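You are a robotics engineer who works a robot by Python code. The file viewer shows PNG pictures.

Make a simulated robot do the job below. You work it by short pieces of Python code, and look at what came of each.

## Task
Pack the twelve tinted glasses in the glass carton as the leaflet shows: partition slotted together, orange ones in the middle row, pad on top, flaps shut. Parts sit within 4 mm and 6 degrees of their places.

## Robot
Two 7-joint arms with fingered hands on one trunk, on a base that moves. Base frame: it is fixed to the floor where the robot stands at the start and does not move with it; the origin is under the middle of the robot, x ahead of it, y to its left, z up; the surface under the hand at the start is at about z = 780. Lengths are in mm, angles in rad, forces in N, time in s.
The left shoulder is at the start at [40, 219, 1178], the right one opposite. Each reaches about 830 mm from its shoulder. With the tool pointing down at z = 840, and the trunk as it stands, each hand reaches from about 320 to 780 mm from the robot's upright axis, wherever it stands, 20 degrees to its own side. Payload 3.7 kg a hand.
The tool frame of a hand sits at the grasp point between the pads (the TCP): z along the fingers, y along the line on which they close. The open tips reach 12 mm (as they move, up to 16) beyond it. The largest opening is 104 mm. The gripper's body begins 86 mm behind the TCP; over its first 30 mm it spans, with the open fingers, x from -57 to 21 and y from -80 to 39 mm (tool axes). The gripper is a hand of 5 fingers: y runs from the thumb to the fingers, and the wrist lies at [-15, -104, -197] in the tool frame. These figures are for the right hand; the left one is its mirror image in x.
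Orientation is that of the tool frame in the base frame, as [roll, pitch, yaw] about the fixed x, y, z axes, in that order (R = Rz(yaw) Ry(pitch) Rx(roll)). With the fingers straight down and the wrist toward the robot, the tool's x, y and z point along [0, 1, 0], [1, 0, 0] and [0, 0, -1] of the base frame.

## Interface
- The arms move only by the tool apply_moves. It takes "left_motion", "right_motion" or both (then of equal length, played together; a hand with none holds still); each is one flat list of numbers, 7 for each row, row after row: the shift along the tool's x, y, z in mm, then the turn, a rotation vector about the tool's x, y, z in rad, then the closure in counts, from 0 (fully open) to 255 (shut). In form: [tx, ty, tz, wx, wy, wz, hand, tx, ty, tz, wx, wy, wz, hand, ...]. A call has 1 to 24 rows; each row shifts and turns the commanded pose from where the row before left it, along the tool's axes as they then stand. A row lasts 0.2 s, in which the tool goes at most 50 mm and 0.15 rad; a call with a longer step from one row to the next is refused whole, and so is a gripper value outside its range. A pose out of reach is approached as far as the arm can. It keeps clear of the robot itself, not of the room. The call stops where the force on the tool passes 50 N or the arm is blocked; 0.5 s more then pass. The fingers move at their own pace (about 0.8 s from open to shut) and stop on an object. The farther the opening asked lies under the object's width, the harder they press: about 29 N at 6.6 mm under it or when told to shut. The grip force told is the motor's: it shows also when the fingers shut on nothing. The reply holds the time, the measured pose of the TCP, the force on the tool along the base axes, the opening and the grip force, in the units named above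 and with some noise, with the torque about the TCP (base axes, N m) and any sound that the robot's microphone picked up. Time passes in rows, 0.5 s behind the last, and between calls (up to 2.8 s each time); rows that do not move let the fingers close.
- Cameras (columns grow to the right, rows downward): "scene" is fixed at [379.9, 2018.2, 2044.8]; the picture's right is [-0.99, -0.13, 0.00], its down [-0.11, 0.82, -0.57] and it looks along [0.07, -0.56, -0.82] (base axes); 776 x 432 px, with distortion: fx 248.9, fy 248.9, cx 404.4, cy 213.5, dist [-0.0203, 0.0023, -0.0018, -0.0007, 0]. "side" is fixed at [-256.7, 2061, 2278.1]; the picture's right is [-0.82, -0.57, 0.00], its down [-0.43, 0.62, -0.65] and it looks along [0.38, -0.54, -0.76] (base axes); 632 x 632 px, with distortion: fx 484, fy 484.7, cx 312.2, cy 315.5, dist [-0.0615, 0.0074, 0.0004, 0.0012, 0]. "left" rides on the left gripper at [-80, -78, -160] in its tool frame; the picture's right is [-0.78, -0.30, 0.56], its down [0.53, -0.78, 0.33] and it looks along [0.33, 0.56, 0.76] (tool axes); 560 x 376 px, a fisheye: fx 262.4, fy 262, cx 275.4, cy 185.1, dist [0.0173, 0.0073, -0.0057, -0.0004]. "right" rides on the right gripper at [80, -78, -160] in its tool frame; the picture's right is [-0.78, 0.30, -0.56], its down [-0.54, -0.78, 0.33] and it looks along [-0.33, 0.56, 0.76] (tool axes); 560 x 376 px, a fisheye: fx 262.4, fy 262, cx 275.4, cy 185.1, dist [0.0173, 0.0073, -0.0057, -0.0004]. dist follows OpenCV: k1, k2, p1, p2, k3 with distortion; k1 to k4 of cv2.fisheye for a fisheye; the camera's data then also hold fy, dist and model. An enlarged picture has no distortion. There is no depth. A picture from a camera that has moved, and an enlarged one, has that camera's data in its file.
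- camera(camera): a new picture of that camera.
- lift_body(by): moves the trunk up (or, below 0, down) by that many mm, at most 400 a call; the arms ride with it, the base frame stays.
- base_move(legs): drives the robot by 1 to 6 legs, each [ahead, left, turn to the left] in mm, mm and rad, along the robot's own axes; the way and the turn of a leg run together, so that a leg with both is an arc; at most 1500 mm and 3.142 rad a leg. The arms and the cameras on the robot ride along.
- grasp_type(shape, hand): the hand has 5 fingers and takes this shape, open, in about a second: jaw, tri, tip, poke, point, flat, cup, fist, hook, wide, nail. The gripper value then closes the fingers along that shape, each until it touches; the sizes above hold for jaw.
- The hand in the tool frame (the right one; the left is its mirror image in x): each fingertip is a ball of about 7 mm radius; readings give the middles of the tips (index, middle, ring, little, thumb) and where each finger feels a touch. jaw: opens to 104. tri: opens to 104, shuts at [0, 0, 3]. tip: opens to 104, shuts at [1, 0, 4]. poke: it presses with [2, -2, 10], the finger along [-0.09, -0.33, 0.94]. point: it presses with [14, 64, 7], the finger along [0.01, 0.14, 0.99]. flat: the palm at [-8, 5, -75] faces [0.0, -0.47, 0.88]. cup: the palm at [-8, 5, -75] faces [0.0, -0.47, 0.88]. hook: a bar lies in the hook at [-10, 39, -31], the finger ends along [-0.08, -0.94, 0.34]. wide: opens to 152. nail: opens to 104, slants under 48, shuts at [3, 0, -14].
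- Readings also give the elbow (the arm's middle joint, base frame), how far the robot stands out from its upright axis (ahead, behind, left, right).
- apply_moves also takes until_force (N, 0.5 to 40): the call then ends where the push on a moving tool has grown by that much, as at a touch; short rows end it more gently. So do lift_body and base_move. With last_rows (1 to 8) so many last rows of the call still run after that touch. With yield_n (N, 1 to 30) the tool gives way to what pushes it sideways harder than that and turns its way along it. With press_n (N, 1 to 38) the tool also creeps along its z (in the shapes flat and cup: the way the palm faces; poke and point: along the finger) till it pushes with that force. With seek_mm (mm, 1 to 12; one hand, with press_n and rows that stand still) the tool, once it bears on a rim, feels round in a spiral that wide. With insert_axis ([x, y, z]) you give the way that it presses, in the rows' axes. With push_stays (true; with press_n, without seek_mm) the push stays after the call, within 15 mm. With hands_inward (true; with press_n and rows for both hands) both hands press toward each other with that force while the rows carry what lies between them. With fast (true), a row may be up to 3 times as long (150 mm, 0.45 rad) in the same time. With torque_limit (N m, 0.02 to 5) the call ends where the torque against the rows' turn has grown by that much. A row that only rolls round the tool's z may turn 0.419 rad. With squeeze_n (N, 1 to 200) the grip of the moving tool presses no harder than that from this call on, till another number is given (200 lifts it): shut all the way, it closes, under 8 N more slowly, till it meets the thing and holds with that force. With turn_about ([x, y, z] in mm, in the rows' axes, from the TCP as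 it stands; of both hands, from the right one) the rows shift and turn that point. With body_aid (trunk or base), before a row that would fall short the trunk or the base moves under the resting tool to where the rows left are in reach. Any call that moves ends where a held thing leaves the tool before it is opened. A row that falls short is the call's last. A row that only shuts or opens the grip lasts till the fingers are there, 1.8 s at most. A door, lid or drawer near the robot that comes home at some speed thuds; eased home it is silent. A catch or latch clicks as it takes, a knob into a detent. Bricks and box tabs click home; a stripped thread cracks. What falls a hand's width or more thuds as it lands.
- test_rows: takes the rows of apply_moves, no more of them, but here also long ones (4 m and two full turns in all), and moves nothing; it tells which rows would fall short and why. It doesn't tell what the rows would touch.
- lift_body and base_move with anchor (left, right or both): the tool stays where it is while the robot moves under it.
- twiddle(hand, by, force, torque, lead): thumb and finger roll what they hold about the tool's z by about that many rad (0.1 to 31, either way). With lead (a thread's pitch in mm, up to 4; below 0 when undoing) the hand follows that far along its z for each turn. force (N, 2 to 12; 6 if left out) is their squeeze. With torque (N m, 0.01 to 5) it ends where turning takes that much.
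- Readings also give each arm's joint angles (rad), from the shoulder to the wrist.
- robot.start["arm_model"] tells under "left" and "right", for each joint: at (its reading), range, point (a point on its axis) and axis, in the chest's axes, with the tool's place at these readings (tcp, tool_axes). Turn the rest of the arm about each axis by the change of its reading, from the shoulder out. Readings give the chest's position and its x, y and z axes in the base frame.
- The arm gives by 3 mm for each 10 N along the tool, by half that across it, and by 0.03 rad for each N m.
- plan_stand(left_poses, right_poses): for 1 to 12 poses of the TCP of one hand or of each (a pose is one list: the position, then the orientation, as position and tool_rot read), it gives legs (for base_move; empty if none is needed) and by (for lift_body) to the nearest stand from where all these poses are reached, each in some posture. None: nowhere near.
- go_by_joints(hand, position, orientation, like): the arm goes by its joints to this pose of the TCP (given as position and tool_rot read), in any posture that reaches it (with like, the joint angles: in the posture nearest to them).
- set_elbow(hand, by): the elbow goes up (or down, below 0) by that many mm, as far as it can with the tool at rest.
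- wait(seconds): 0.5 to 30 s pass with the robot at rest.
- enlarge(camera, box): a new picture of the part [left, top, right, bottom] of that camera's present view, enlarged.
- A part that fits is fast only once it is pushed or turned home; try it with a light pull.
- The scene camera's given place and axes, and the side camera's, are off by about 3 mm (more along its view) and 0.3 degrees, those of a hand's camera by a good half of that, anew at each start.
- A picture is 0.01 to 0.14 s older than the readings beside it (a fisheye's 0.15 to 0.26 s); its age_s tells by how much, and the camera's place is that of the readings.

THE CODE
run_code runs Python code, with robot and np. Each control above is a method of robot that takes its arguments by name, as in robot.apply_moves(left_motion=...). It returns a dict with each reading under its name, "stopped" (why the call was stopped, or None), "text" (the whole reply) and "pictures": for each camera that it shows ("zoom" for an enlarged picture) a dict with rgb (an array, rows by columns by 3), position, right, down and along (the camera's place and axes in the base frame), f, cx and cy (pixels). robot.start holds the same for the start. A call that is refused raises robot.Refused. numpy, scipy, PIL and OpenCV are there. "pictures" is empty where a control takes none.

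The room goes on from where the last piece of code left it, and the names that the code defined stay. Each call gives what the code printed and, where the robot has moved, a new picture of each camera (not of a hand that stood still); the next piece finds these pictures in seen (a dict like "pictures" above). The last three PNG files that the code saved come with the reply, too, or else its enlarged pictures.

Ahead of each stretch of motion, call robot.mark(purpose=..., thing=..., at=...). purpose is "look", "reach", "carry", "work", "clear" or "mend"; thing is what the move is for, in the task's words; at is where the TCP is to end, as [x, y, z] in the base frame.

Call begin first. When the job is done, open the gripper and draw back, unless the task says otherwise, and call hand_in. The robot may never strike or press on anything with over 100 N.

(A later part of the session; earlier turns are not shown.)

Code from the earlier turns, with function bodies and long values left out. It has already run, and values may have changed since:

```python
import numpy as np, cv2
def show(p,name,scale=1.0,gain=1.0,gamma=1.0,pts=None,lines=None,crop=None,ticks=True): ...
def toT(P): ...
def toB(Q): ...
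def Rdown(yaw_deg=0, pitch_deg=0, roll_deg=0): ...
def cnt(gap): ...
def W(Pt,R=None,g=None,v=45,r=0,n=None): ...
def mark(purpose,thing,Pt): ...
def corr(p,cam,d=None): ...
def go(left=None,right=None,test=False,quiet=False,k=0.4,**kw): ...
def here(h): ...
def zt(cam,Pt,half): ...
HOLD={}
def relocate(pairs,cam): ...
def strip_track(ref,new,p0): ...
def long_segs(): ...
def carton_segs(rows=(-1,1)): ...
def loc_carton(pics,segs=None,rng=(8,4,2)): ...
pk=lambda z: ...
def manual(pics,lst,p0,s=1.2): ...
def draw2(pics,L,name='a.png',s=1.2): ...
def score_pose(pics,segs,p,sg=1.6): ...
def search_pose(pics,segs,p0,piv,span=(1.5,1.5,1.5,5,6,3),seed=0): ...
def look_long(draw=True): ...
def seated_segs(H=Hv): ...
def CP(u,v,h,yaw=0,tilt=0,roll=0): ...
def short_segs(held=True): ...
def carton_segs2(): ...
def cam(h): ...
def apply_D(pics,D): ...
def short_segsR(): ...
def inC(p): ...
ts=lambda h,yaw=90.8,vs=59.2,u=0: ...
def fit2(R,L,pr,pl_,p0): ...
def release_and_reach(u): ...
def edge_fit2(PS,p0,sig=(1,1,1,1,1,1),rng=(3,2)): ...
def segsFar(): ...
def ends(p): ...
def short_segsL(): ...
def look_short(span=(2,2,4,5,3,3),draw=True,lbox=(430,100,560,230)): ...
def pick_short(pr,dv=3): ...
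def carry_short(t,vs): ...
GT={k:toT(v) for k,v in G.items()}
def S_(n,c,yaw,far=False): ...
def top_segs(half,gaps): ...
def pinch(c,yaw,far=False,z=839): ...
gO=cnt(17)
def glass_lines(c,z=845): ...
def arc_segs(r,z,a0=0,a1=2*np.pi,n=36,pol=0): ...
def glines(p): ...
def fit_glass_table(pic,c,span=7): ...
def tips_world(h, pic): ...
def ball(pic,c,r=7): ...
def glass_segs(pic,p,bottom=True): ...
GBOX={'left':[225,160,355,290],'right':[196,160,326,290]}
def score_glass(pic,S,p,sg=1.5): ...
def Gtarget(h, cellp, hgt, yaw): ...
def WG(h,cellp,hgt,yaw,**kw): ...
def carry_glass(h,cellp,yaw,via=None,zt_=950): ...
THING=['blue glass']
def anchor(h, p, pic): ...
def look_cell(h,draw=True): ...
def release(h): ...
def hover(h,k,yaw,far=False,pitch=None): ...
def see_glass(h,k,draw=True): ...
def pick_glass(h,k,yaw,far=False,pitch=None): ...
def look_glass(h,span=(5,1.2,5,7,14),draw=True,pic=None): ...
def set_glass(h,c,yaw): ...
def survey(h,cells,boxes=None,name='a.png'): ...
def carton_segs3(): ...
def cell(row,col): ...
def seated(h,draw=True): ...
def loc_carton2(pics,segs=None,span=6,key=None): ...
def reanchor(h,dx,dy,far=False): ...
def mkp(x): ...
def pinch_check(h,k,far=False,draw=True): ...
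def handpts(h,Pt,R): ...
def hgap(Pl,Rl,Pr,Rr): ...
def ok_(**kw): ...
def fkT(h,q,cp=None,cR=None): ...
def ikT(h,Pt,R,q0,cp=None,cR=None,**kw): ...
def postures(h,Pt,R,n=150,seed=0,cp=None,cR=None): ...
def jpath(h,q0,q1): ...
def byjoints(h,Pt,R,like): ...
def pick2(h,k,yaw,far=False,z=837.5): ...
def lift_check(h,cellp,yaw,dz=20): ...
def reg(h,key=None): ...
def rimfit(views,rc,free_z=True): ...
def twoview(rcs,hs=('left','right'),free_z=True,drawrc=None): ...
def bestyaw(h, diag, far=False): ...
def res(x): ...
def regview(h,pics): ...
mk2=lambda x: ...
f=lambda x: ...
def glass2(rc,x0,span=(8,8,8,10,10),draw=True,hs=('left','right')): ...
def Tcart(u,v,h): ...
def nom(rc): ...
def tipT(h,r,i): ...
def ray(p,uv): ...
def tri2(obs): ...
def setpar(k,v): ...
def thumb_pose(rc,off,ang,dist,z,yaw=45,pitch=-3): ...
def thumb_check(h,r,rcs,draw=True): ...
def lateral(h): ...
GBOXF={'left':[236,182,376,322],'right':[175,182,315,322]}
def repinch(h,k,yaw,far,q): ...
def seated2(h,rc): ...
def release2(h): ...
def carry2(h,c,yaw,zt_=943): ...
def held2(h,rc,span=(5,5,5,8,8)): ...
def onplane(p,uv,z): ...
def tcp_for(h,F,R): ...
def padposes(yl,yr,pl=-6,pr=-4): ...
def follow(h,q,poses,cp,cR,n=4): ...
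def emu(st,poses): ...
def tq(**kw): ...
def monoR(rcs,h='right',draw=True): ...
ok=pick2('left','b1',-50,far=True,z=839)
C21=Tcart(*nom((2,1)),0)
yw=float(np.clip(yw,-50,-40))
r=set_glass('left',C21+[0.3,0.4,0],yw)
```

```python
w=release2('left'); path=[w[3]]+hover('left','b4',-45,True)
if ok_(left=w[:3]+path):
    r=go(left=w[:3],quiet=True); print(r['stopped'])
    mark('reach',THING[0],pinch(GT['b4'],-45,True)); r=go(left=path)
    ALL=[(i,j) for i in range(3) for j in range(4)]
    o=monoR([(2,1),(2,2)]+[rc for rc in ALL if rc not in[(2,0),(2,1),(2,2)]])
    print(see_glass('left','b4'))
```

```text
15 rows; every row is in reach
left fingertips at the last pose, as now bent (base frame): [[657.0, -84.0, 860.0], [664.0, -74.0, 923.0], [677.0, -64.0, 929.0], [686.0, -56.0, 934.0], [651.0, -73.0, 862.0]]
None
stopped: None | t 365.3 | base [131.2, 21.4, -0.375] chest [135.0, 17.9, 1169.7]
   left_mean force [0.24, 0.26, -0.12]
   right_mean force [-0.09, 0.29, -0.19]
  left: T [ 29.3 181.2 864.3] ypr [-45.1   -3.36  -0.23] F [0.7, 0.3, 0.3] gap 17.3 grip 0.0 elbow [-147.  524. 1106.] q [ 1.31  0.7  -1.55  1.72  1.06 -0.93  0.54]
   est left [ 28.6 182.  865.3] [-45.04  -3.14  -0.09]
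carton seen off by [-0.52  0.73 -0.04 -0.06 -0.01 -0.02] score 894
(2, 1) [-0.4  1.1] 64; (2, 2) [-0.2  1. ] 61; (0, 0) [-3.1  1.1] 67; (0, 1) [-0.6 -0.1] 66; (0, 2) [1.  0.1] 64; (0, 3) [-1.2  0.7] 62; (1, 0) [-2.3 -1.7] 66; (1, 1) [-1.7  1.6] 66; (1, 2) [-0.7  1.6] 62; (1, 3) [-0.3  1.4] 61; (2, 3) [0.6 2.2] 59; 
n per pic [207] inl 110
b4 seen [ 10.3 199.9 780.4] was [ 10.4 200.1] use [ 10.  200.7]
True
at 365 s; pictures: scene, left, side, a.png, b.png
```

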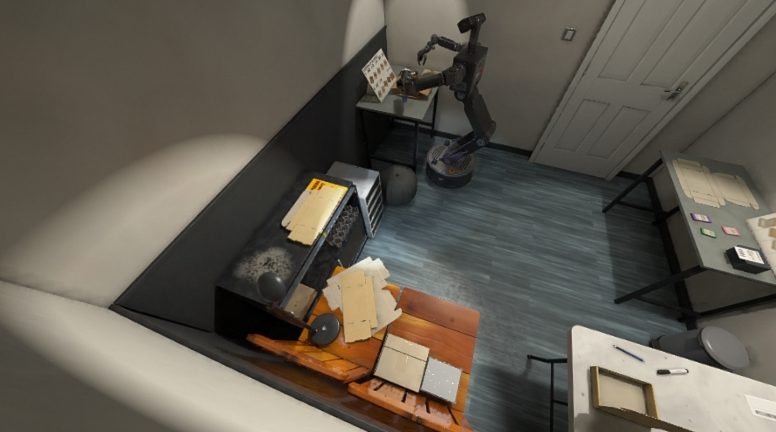

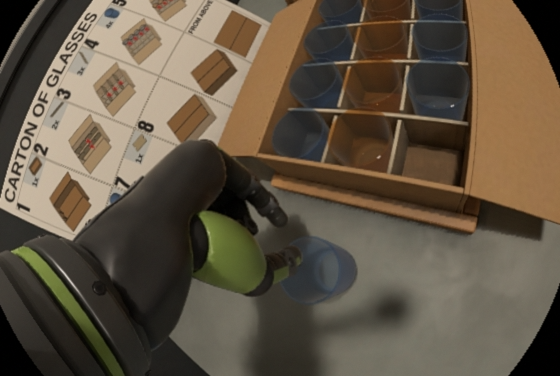

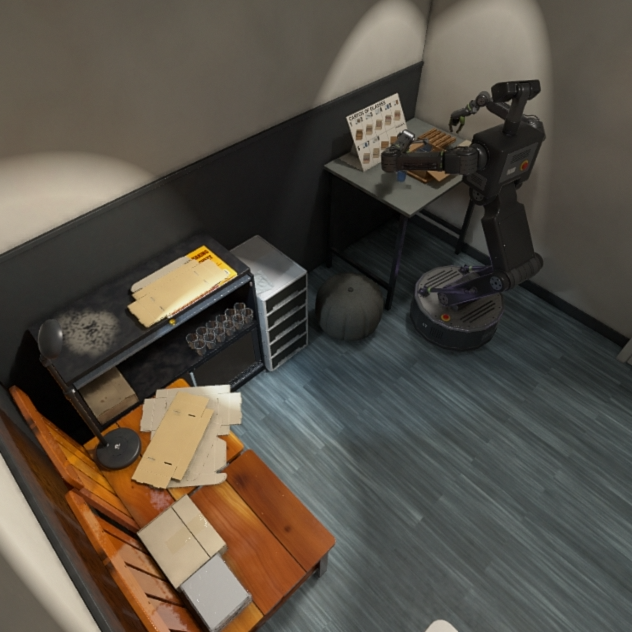

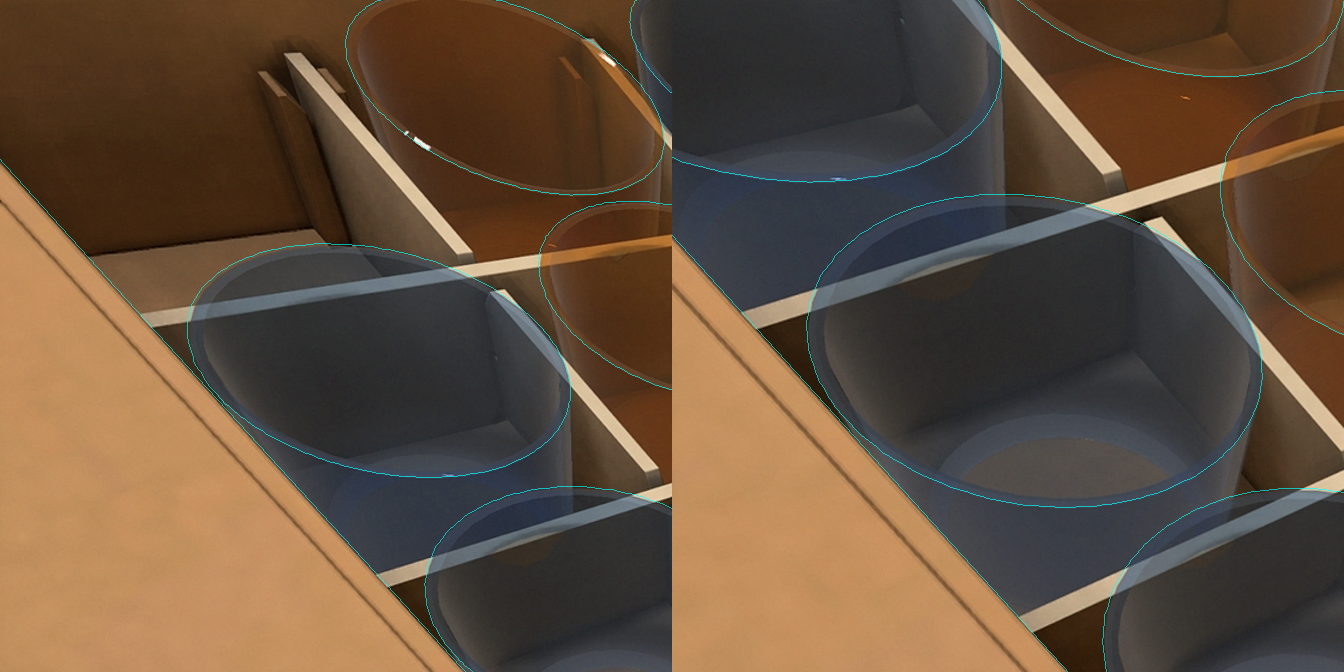

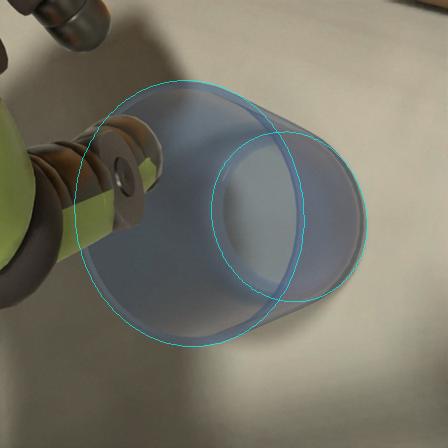

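```python
V=twoview([(0,0),(1,0),(0,1),(1,1),(2,1),(0,2),(1,2),(2,2)])
ok=pick2('left','b4',-45,far=True,z=839); print(ok); q=lateral('left')
```

```text
carton seen off by [-0.77  1.67  2.05 -0.08  0.    0.02] score 835
carton seen off by [-0.52  0.74 -0.05 -0.06 -0.01 -0.02] score 894
(0, 0) [-3.   1.8 -1.2] 121
(1, 0) [-2.2 -0.8 -1.5] 111
(0, 1) [-0.5  0.3 -1.2] 127
(1, 1) [-1.5  2.3 -1.6] 122
(2, 1) [-0.1  2.  -1.8] 122
(0, 2) [ 1.1  0.3 -1.3] 119
(1, 2) [-0.5  2.  -1.6] 119
(2, 2) [-0.1  1.5 -2. ] 123
touch [[-1.8, 1.2, 3.0], None, None, None, [-1.4, -1.7, 0.8]] gap 8.0 grip 9.7 tips [-3.7, 4.9, 3.5] [-1.6, -6.3, 1.0]
at pinch [ 0.3 -2.1] 103
True
pinch point in glass [-0.1 23.5 56.1]
at 369 s; pictures: scene, left, side, a.png
```

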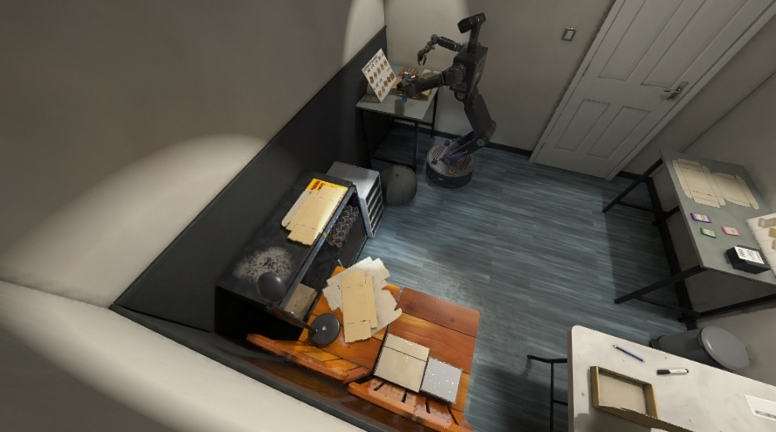

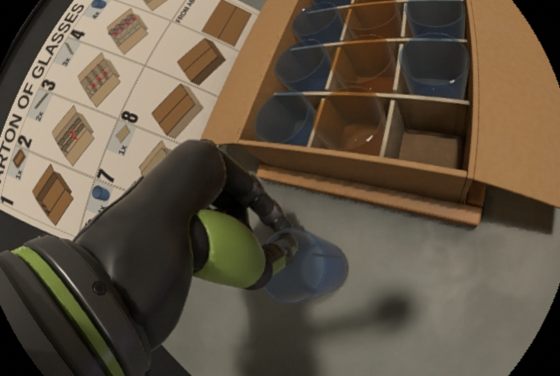

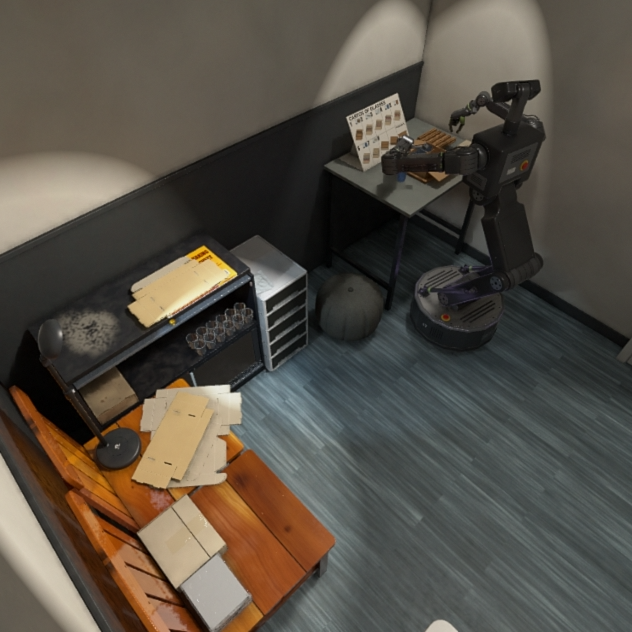

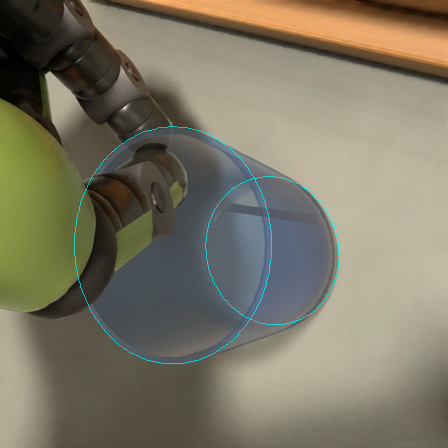

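```python
C20=Tcart(*nom((2,0)),0)
lift_check('left',C20,-45)
print((np.linalg.inv(HOLD['left'])@np.array([-2.5,0,2.5,1]))[:3].round(1), bestyaw('left',-45,True))
```

```text
touch [[-1.3, 1.0, 3.1], None, None, None, [-0.9, -2.2, -0.2]] gap 8.1 tips [-1.9, 5.3, 2.2] [0.3, -8.0, 1.6]
glass [ 11.1 195.8 799. ] tilt 3.7 | since pick [-0.  -0.5  1.4 -1.   3.6] score 103
rim over TCP 6.6
[ 0.2 24.3 55.9] -47.02117359561566
at 370 s; pictures: scene, left, side, a.png
```

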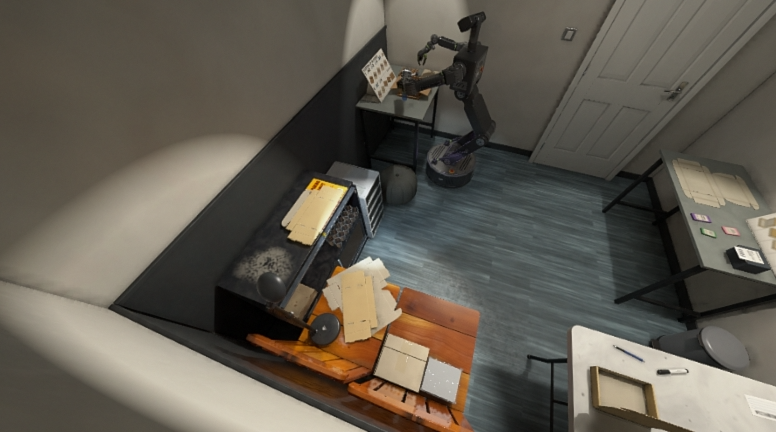

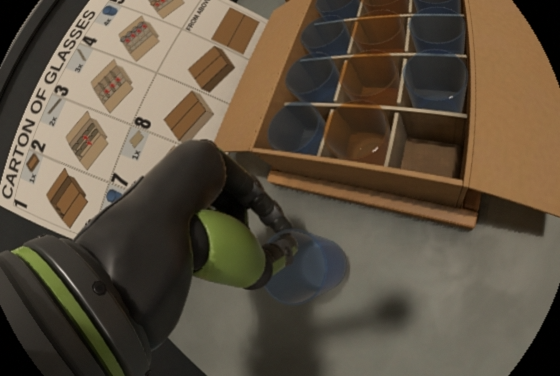

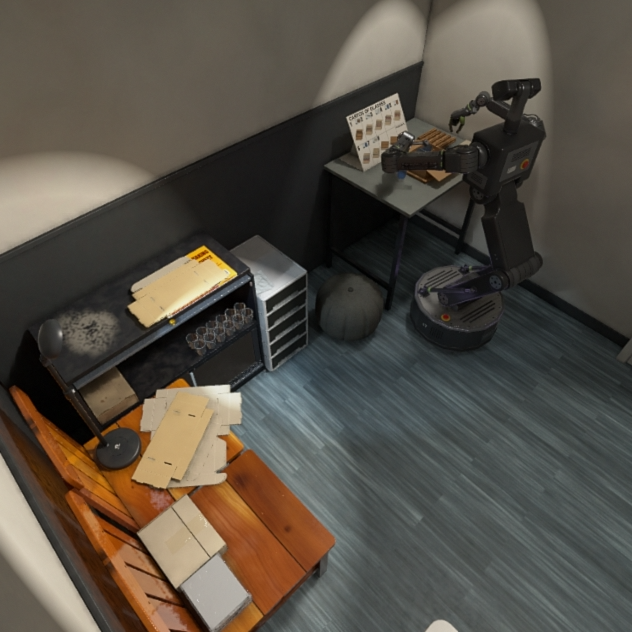

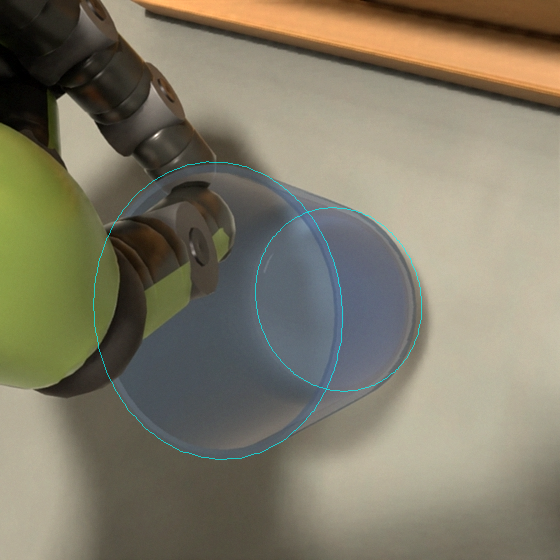

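```python
r=carry2('left',C20+[-0.5,1,0],-46)
if r: Vs=held2('left',(2,0),span=(6,6,8,10,10))
```

```text
hand gap 170
15 rows; every row is in reach
left fingertips at the last pose, as now bent (base frame): [[570.0, -178.0, 838.0], [578.0, -172.0, 899.0], [591.0, -163.0, 907.0], [601.0, -156.0, 911.0], [565.0, -166.0, 840.0]]
stopped: None | t 372.9 | base [131.2, 21.4, -0.375] chest [133.8, 17.6, 1174.5]
   left_mean force [0.06, -0.15, -0.58]
   left_touch [[-2.4, 1.6, 3.6], None, None, None, [-1.6, -1.9, 2.7]]
   right_mean force [0.07, 0.43, 0.1]
  left: T [-36.4  72.5 900. ] ypr [-45.92  -6.74   0.75] F [-0.3, 0.5, -0.1] gap 5.2 grip 10.5 elbow [-116.  433. 1123.] q [ 1.39  0.4  -1.56  1.75  1.01 -1.17  0.81]
   est left [-36.6  72.6 900.2] [-45.94  -6.72   0.79]
carton seen off by [-1.4   2.32  2.02 -0.21  0.   -0.01] score 384
carton seen off by [ 0.52  0.44 -0.45 -0.18 -0.01 -0.02] score 823
moved [ 0.8 -0.2 -0.   0.3  0.6] base [ 1.  -0.1 56.3] rim [5.000e-01 1.000e-01 1.213e+02] score 233 rim over TCP 5.2
at 373 s; pictures: scene, left, side, a.png
```

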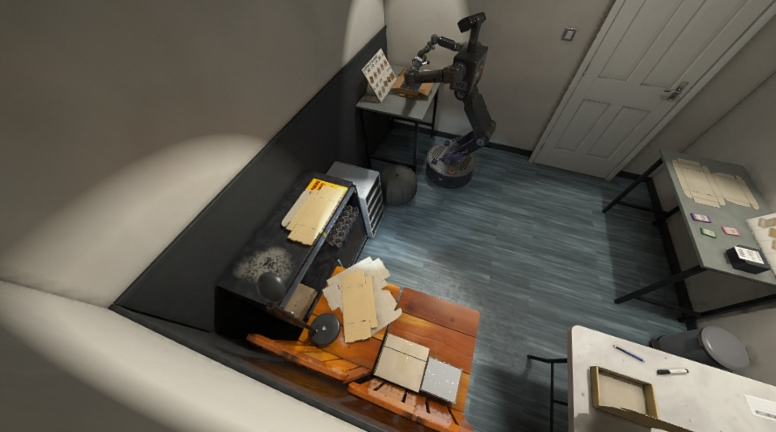

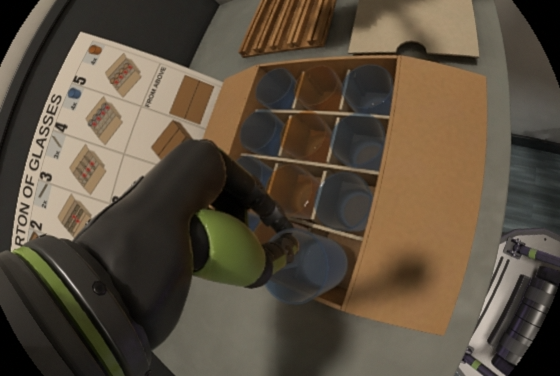

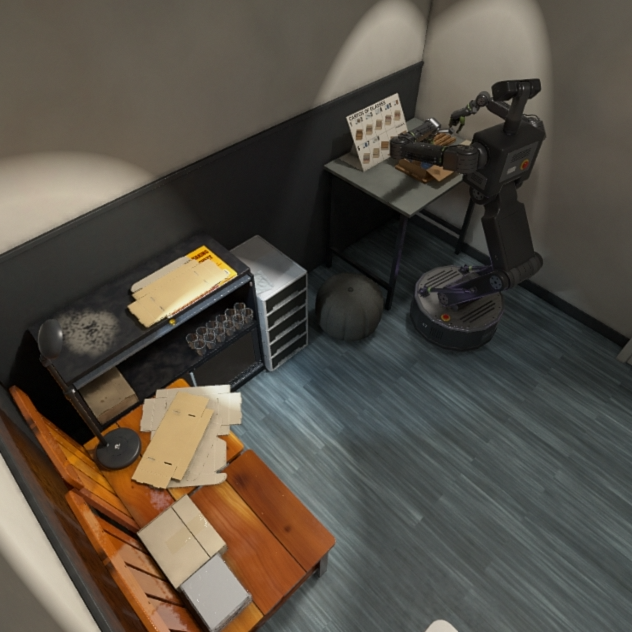

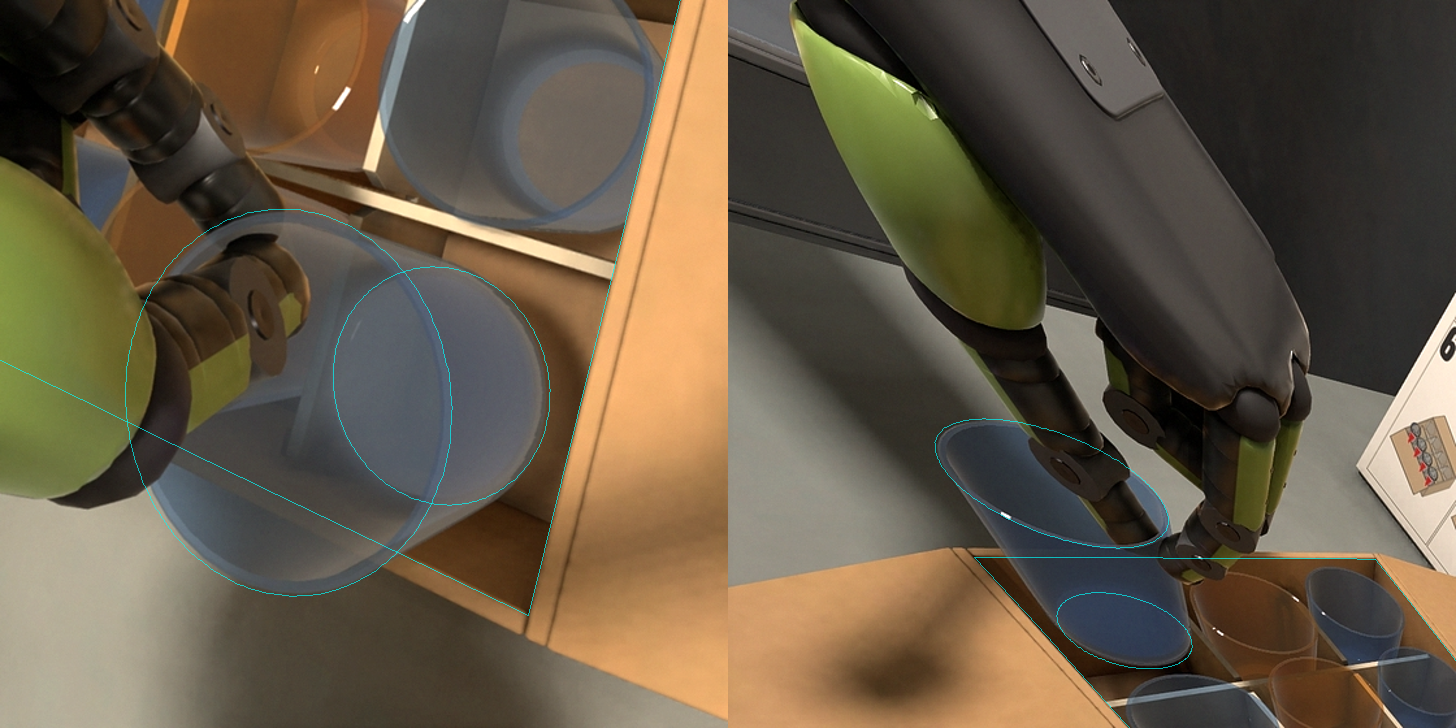

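```python
r=set_glass('left',C20+[0.3,-0.3,0],-46)
o=monoR([(2,0),(1,0)])
```

```text
stopped: stopped in row 17 (left hand): the force on the tool changed by as much as was asked; the commanded pose now lies on the row's line, as far along as the tool got | t 376.9 | base [131.2, 21.4, -0.375] chest [134.9, 17.3, 1178.4]
   left_touch [[-2.5, 1.6, 3.3], None, None, None, [-2.8, -1.9, 2.0]]
  left: T [-37.2  71.5 843. ] ypr [-45.86  -6.97   0.75] F [0.8, -0.2, 0.7] gap 5.2 grip 10.5 elbow [-124.  430. 1090.] q [ 1.28  0.38 -1.61  1.68  0.9  -1.08  0.82]
   est left [-37.2  71.5 843. ] [-45.86  -6.97   0.75]
carton seen off by [ 0.58  0.5  -0.29 -0.14 -0.01 -0.01] score 812
(2, 0) [ 2.2 -1. ] 66; (1, 0) [-4.4 -2.6] 53;
at 377 s; pictures: scene, left, side, a.png
```

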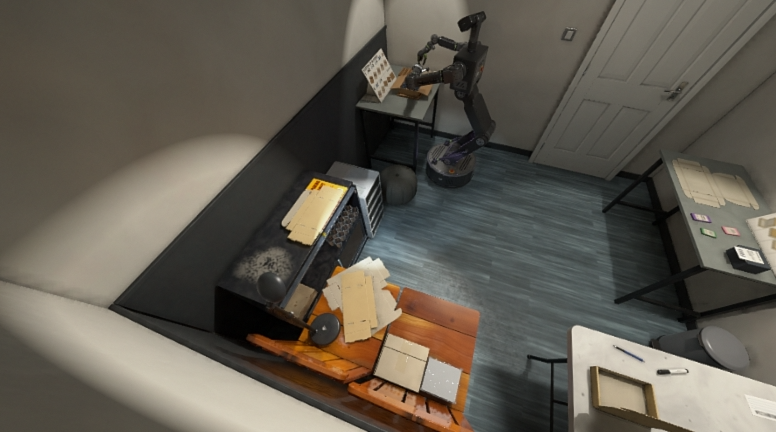

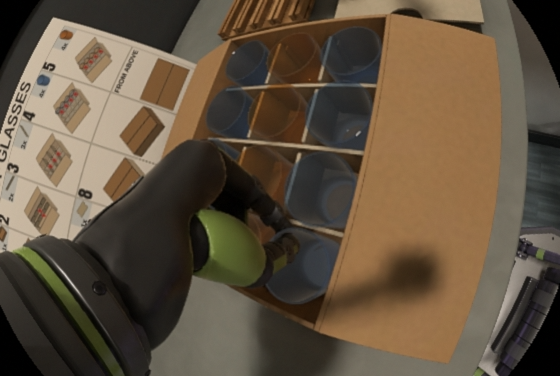

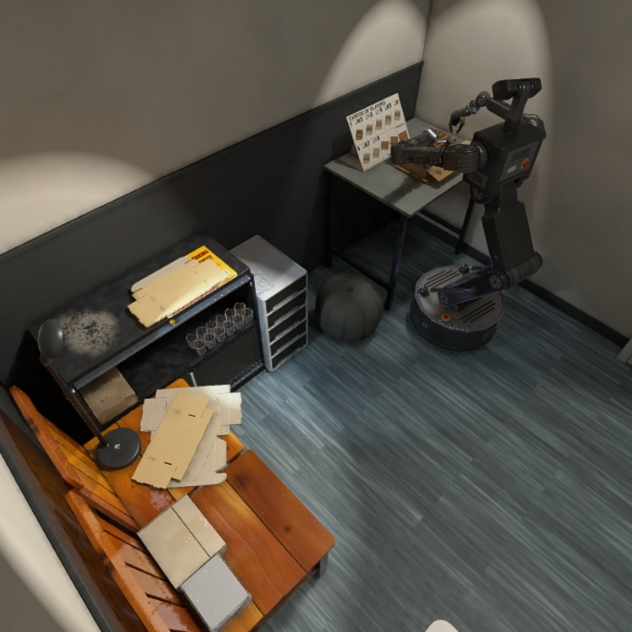

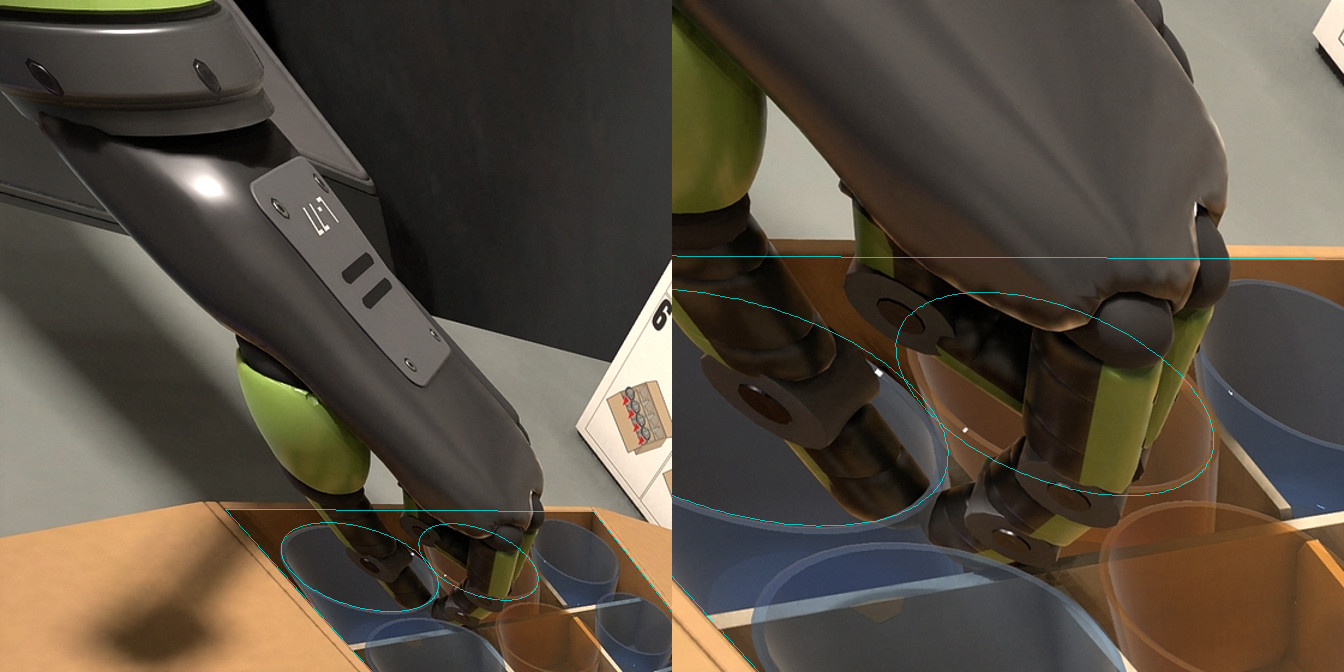

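```python
t=here('left')+[-1.0,0.5,0]; mark('clear',THING[0],t+[0,0,80])
path=[W(t,n=1),W(t+[0,0,0.5],g=cnt(9),n=2),W(t+[0,0,5],n=1),W(t+[0,0,30],g=cnt(13),v=13,r=1),W(t+[0,0,60],v=25,r=20),W([-30,75,935],Rdown(-52,-6)),W([-30,75,935],n=2)]
if ok_(left=path):
    r=go(left=path)
    V=twoview(ALL,drawrc=(1,0))
```

```text
10 rows; every row is in reach
left fingertips at the last pose, as now bent (base frame): [[577.0, -176.0, 932.0], [587.0, -171.0, 994.0], [601.0, -162.0, 1001.0], [612.0, -156.0, 1005.0], [572.0, -165.0, 934.0]]
stopped: None | t 379.5 | base [131.2, 21.4, -0.375] chest [134.8, 18.1, 1177.7]
   left_mean force [-0.08, -0.42, 0.04]
   right_mean force [-0.02, -0.09, -0.05]
  left: T [-28.5  74.2 935.3] ypr [-52.08  -5.76   0.  ] F [-0.1, 0.2, 0.7] gap 12.3 grip 0.1 elbow [-116.  441. 1138.] q [ 1.44  0.42 -1.52  1.74  1.13 -1.14  0.64]
   est left [-29.4  74.7 935.1] [-52.03  -5.91  -0.  ]
carton seen off by [-2.05  0.72  4.2   0.03 -0.01  0.01] score 630
carton seen off by [ 0.31  0.62  0.08 -0.09 -0.01 -0.01] score 883
(0, 0) [-2.9  1.4 -1.1] 95
(0, 1) [-0.3  0.2 -1.5] 112
(0, 2) [ 1.3  0.3 -1.6] 121
(0, 3) [-1.1  0.5 -1.5] 119
(1, 0) [-2.  -0.9 -1.7] 118
(1, 1) [-1.3  2.  -1.7] 123
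(1, 2) [-0.3  2.  -1.8] 116
(1, 3) [ 0.   1.3 -1.9] 108
(2, 0) [ 2.3 -3.1 -1.7] 126
(2, 1) [ 0.   1.9 -1.8] 121
(2, 2) [ 0.   1.6 -2.1] 112
(2, 3) [ 0.9  2.4 -2.2] 109
at 379 s; pictures: scene, left, side, a.png
```

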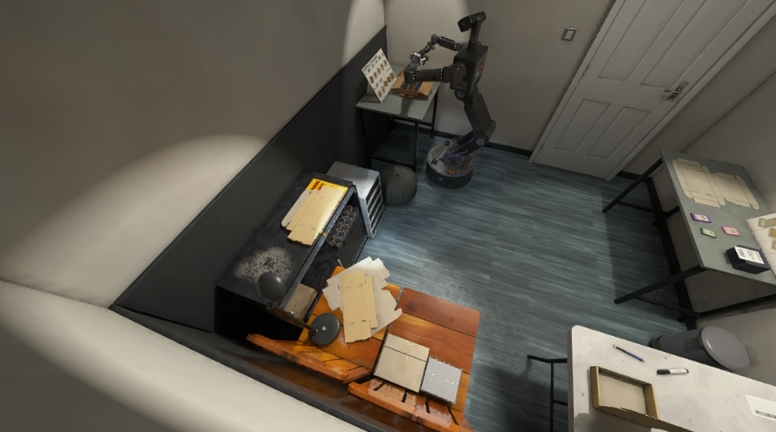

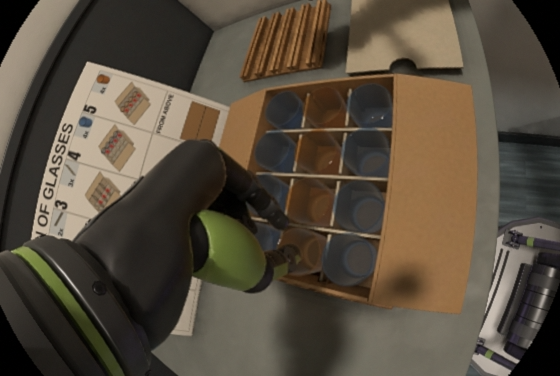

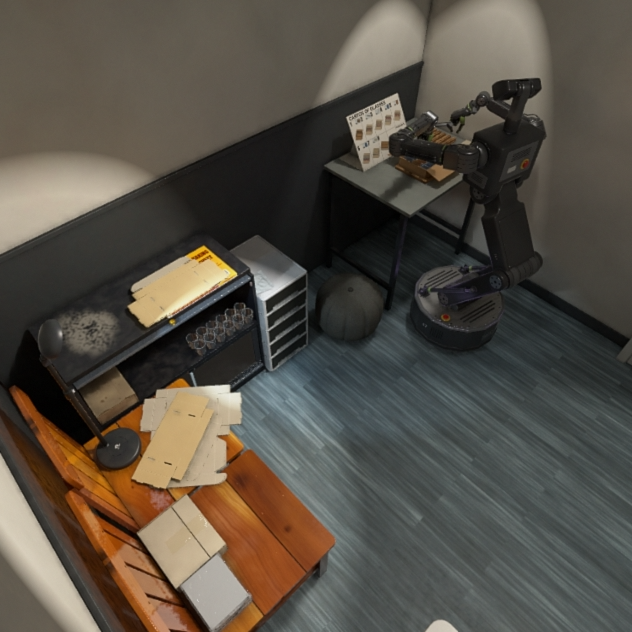

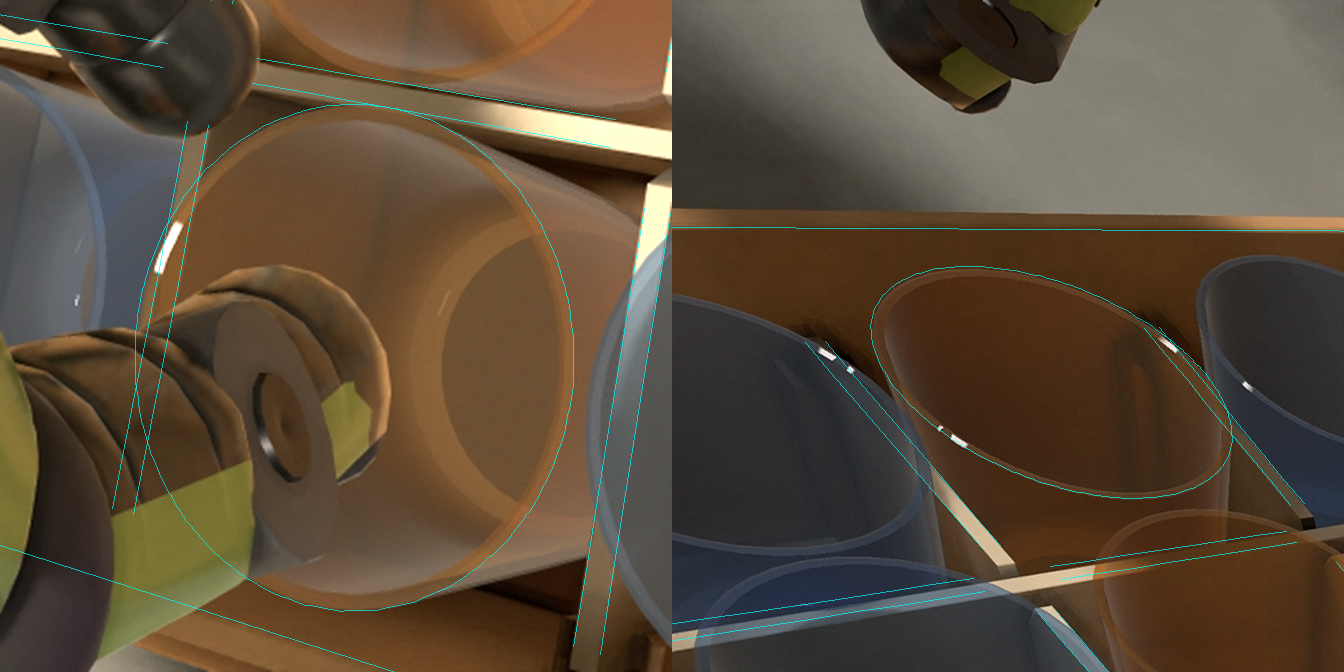

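```python
g=Tcart(*(nom((2,0))+[2.3,-3.3]),0); R=Rdown(-48,-3.5); a=np.radians(-46)
ix=g+37.8*np.array([np.cos(a),np.sin(a),0])+np.array([-1.2,1.0,0]); tp=toT(toB(ix)-R@np.array([-0.8,16.3,0])); tp[2]=850
mark('mend',THING[0],tp+[-4.5,6,0])
r=go(left=[W(tp+[0,0,35],R,gO,v=25,r=10),W(tp+[0,0,12],v=12),W(tp+[0,0,12],n=2)])
GBOX.update(GBOXF); o=thumb_check('left',r,[(2,0),(2,1)])
zr=regview('right',[corr(zt('right',Tcart(-35,65,70),30),'right')])[0]; show(zr,'b.png',1.2,gain=2.2)
```

```text
stopped: None | t 381.0 | base [131.2, 21.4, -0.375] chest [134.7, 18.1, 1177.7]
   left_mean force [0.0, -0.18, -0.12]
   right_mean force [0.17, 0.14, -0.02]
  left: T [-37.9  71.5 862.6] ypr [-47.9   -3.7   -0.06] F [0.6, -0.7, 0.4] gap 16.3 grip 0.2 elbow [-126.  441. 1091.] q [ 1.28  0.42 -1.58  1.75  0.88 -1.06  0.8 ]
   est left [-37.9  71.1 862.2] [-4.796e+01 -3.580e+00 -2.000e-02]
carton seen off by [-1.56  0.56  2.25 -0.03  0.01  0.  ] score 285
thumb in carton [-51.4  82.6  73.9] index [-29.8  59.4  70.5]
(2, 0) [ 2.  -3.4] 58 thumb dist 5.8
(2, 1) [-0.3  2.2] 63 thumb dist 51.6
carton seen off by [ 0.28  0.59 -0.1  -0.09 -0.01 -0.01] score 825
at 381 s; pictures: scene, left, side, a.png, b.png
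```

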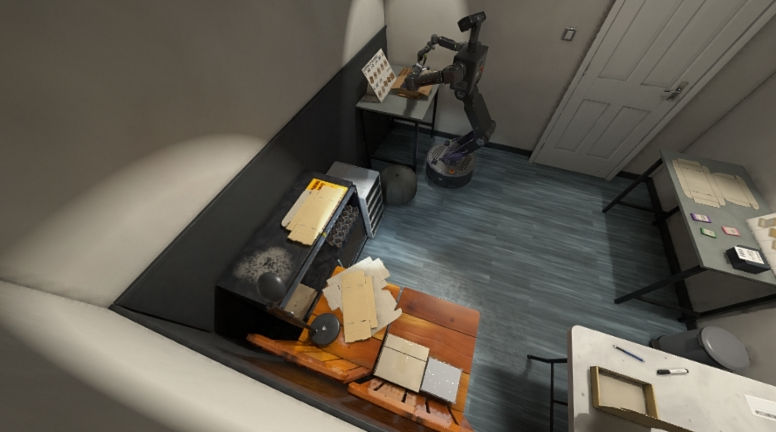

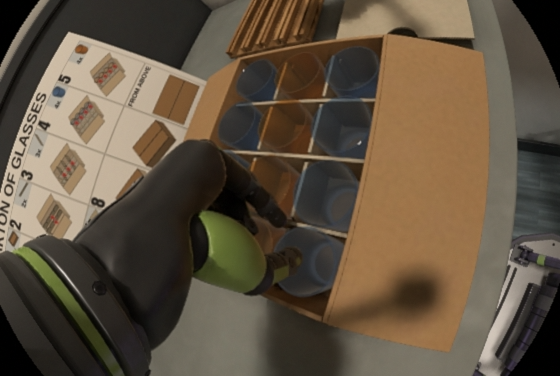

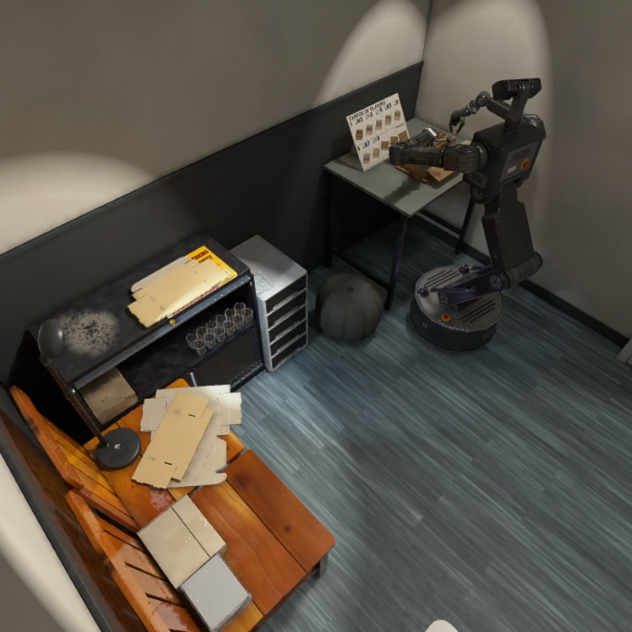

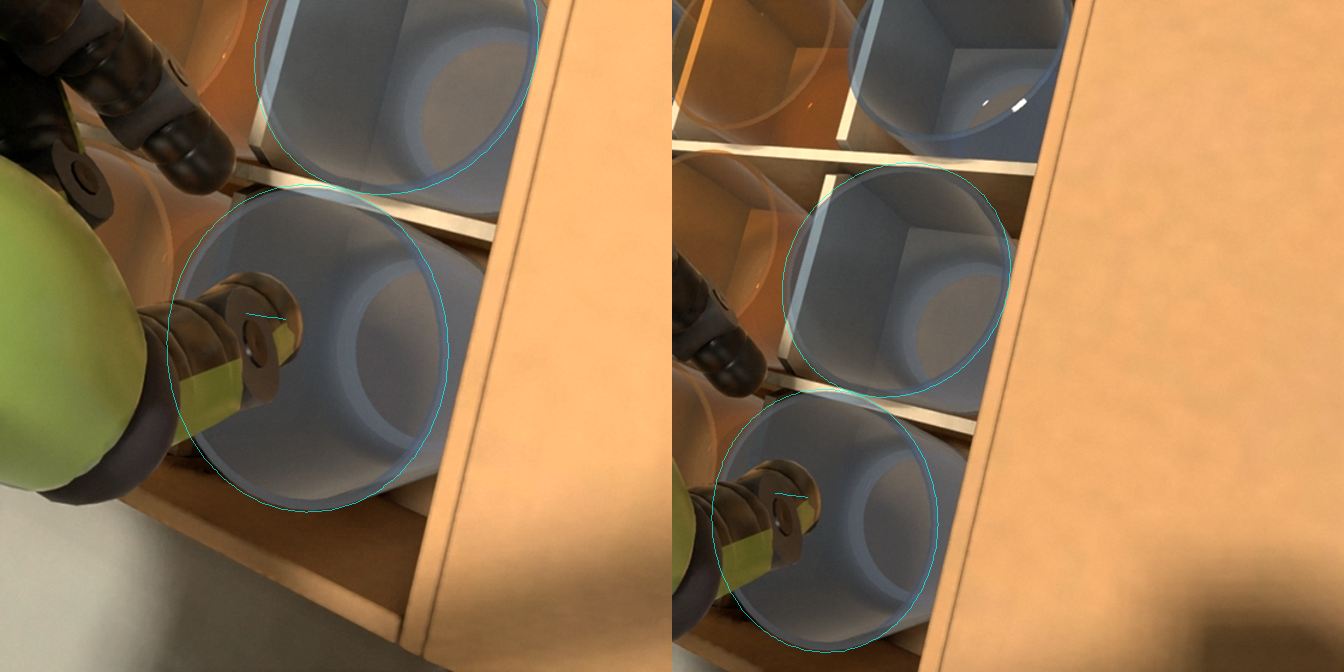

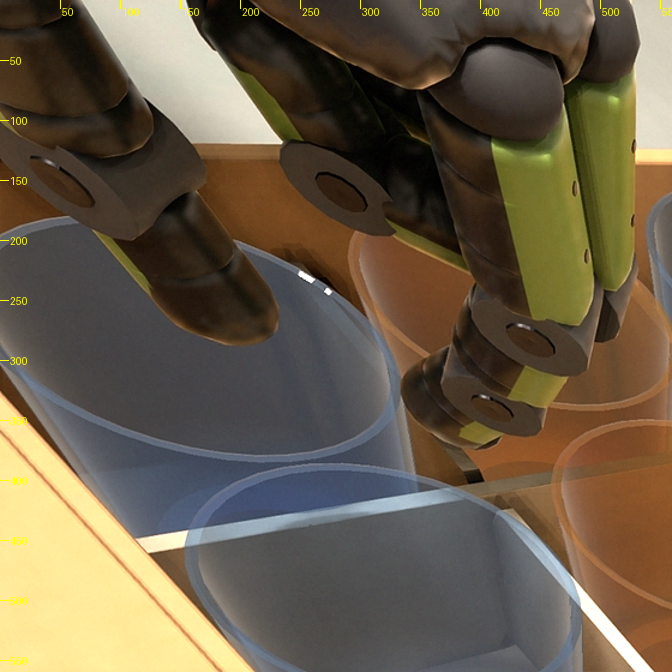

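```python
t=here('left'); dd=np.array([-0.6,0.8,0]); a=t+[0,0,-11]
r=go(left=[W(a,v=4),W(a+dd*7.8,v=2.3),W(a+dd*7.8,n=2)],until_force=2.5)
o=thumb_check('left',r,[(2,0),(2,1)])
```

```text
stopped: None | t 383.0 | base [131.2, 21.4, -0.375] chest [134.7, 18.2, 1177.7]
   left_mean force [0.46, 0.15, -0.05]
   right_mean force [0.03, 0.05, 0.2]
  left: T [-42.1  78.3 851.6] ypr [-47.9   -3.7   -0.06] F [-0.3, -0.1, 0.6] gap 16.4 grip 0.1 elbow [-130.  449. 1086.] q [ 1.26  0.44 -1.58  1.76  0.85 -1.05  0.82]
   est left [-42.4  77.7 851.4] [-4.794e+01 -3.630e+00 -4.000e-02]
carton seen off by [-1.74  1.21  3.21 -0.15  0.01  0.  ] score 227
thumb in carton [-55.8  88.5  62.1] index [-34.2  65.3  58.7]
(2, 0) [ 0.5 -1.3] 53 thumb dist 2.8
(2, 1) [-0.3  2.2] 62 thumb dist 57.0
at 383 s; pictures: scene, left, side, a.png
```

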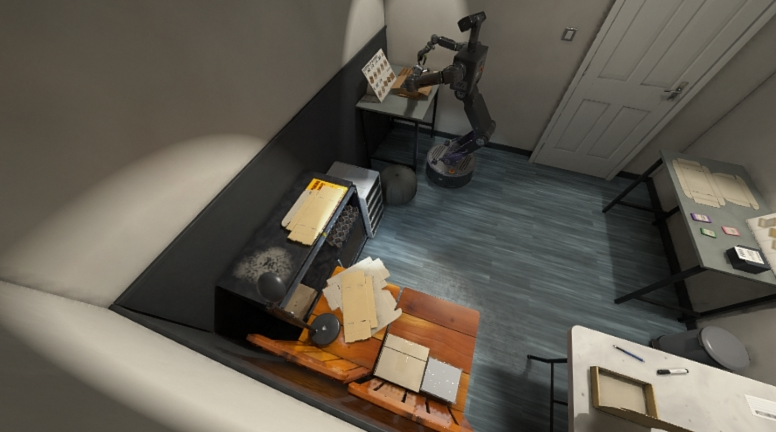

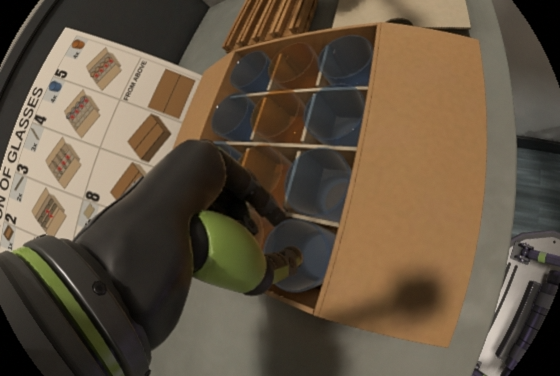

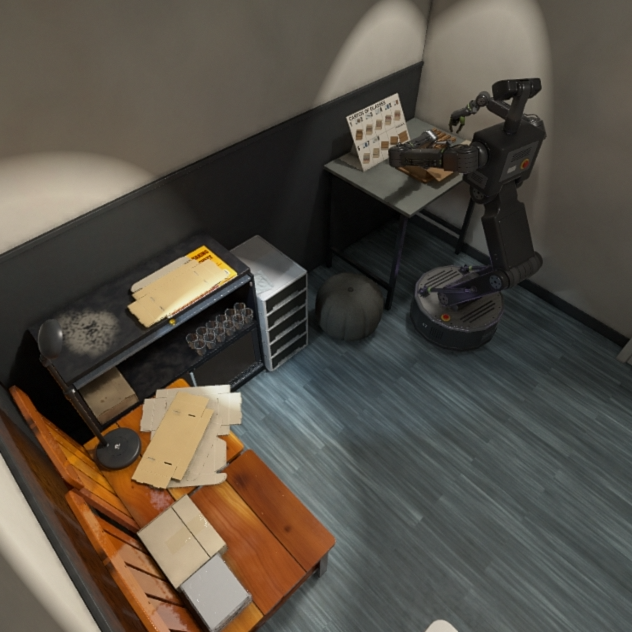

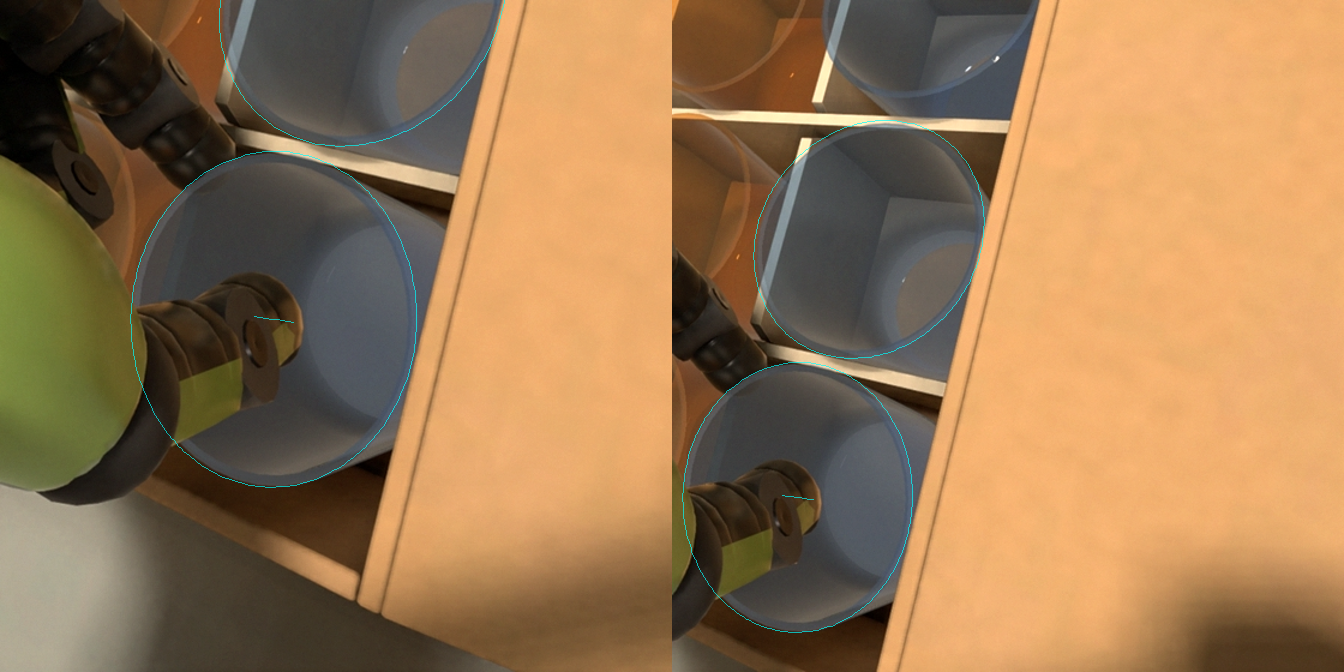

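```python
t=here('left'); a=t+dd*1.6
r=go(left=[W(a,n=1),W(a,n=1),W(a-dd*2.5+[0,0,3],n=1),W(a-dd*3+[0,0,25],v=13,r=3),W(a-dd*3+[0,0,50],v=25,r=15),W([-30,55,935],Rdown(-55,-8)),W([-30,55,935],n=2)])
V=twoview(ALL,drawrc=(2,0))
```

```text
stopped: None | t 385.1 | base [131.2, 21.4, -0.375] chest [134.8, 18.6, 1178.2]
   left_mean force [0.01, 0.02, -0.02]
   right_mean force [0.09, -0.04, -0.1]
  left: T [-29.8  55.9 936.1] ypr [-54.82  -8.17  -0.35] F [-0.3, 0.9, 0.9] gap 16.4 grip 0.2 elbow [-114.  418. 1140.] q [ 1.44  0.35 -1.5   1.65  1.19 -1.16  0.56]
   est left [-29.9  55.4 935.4] [-54.93  -8.07  -0.14]
carton seen off by [-1.84  2.16  2.82  0.08 -0.01  0.01] score 544
carton seen off by [-0.4   2.29  0.12  0.06 -0.01 -0.01] score 831
(0, 0) [-2.7  1.6 -1.4] 84
(0, 1) [-1.4 -1.1  0.3] 103
(0, 2) [ 1.3  0.2 -1.4] 114
(0, 3) [-1.1  0.5 -1.3] 119
(1, 0) [-2.  -0.9 -1.6] 117
(1, 1) [-1.3  2.  -1.6] 116
(1, 2) [-0.3  1.9 -1.9] 114
(1, 3) [ 0.   1.4 -1.8] 106
(2, 0) [ 2.1 -2.1 -1.4] 126
(2, 1) [ 0.1  1.9 -1.8] 119
(2, 2) [-0.   1.6 -2.1] 112
(2, 3) [ 0.8  2.4 -2.1] 104
at 385 s; pictures: scene, left, side, a.png
```

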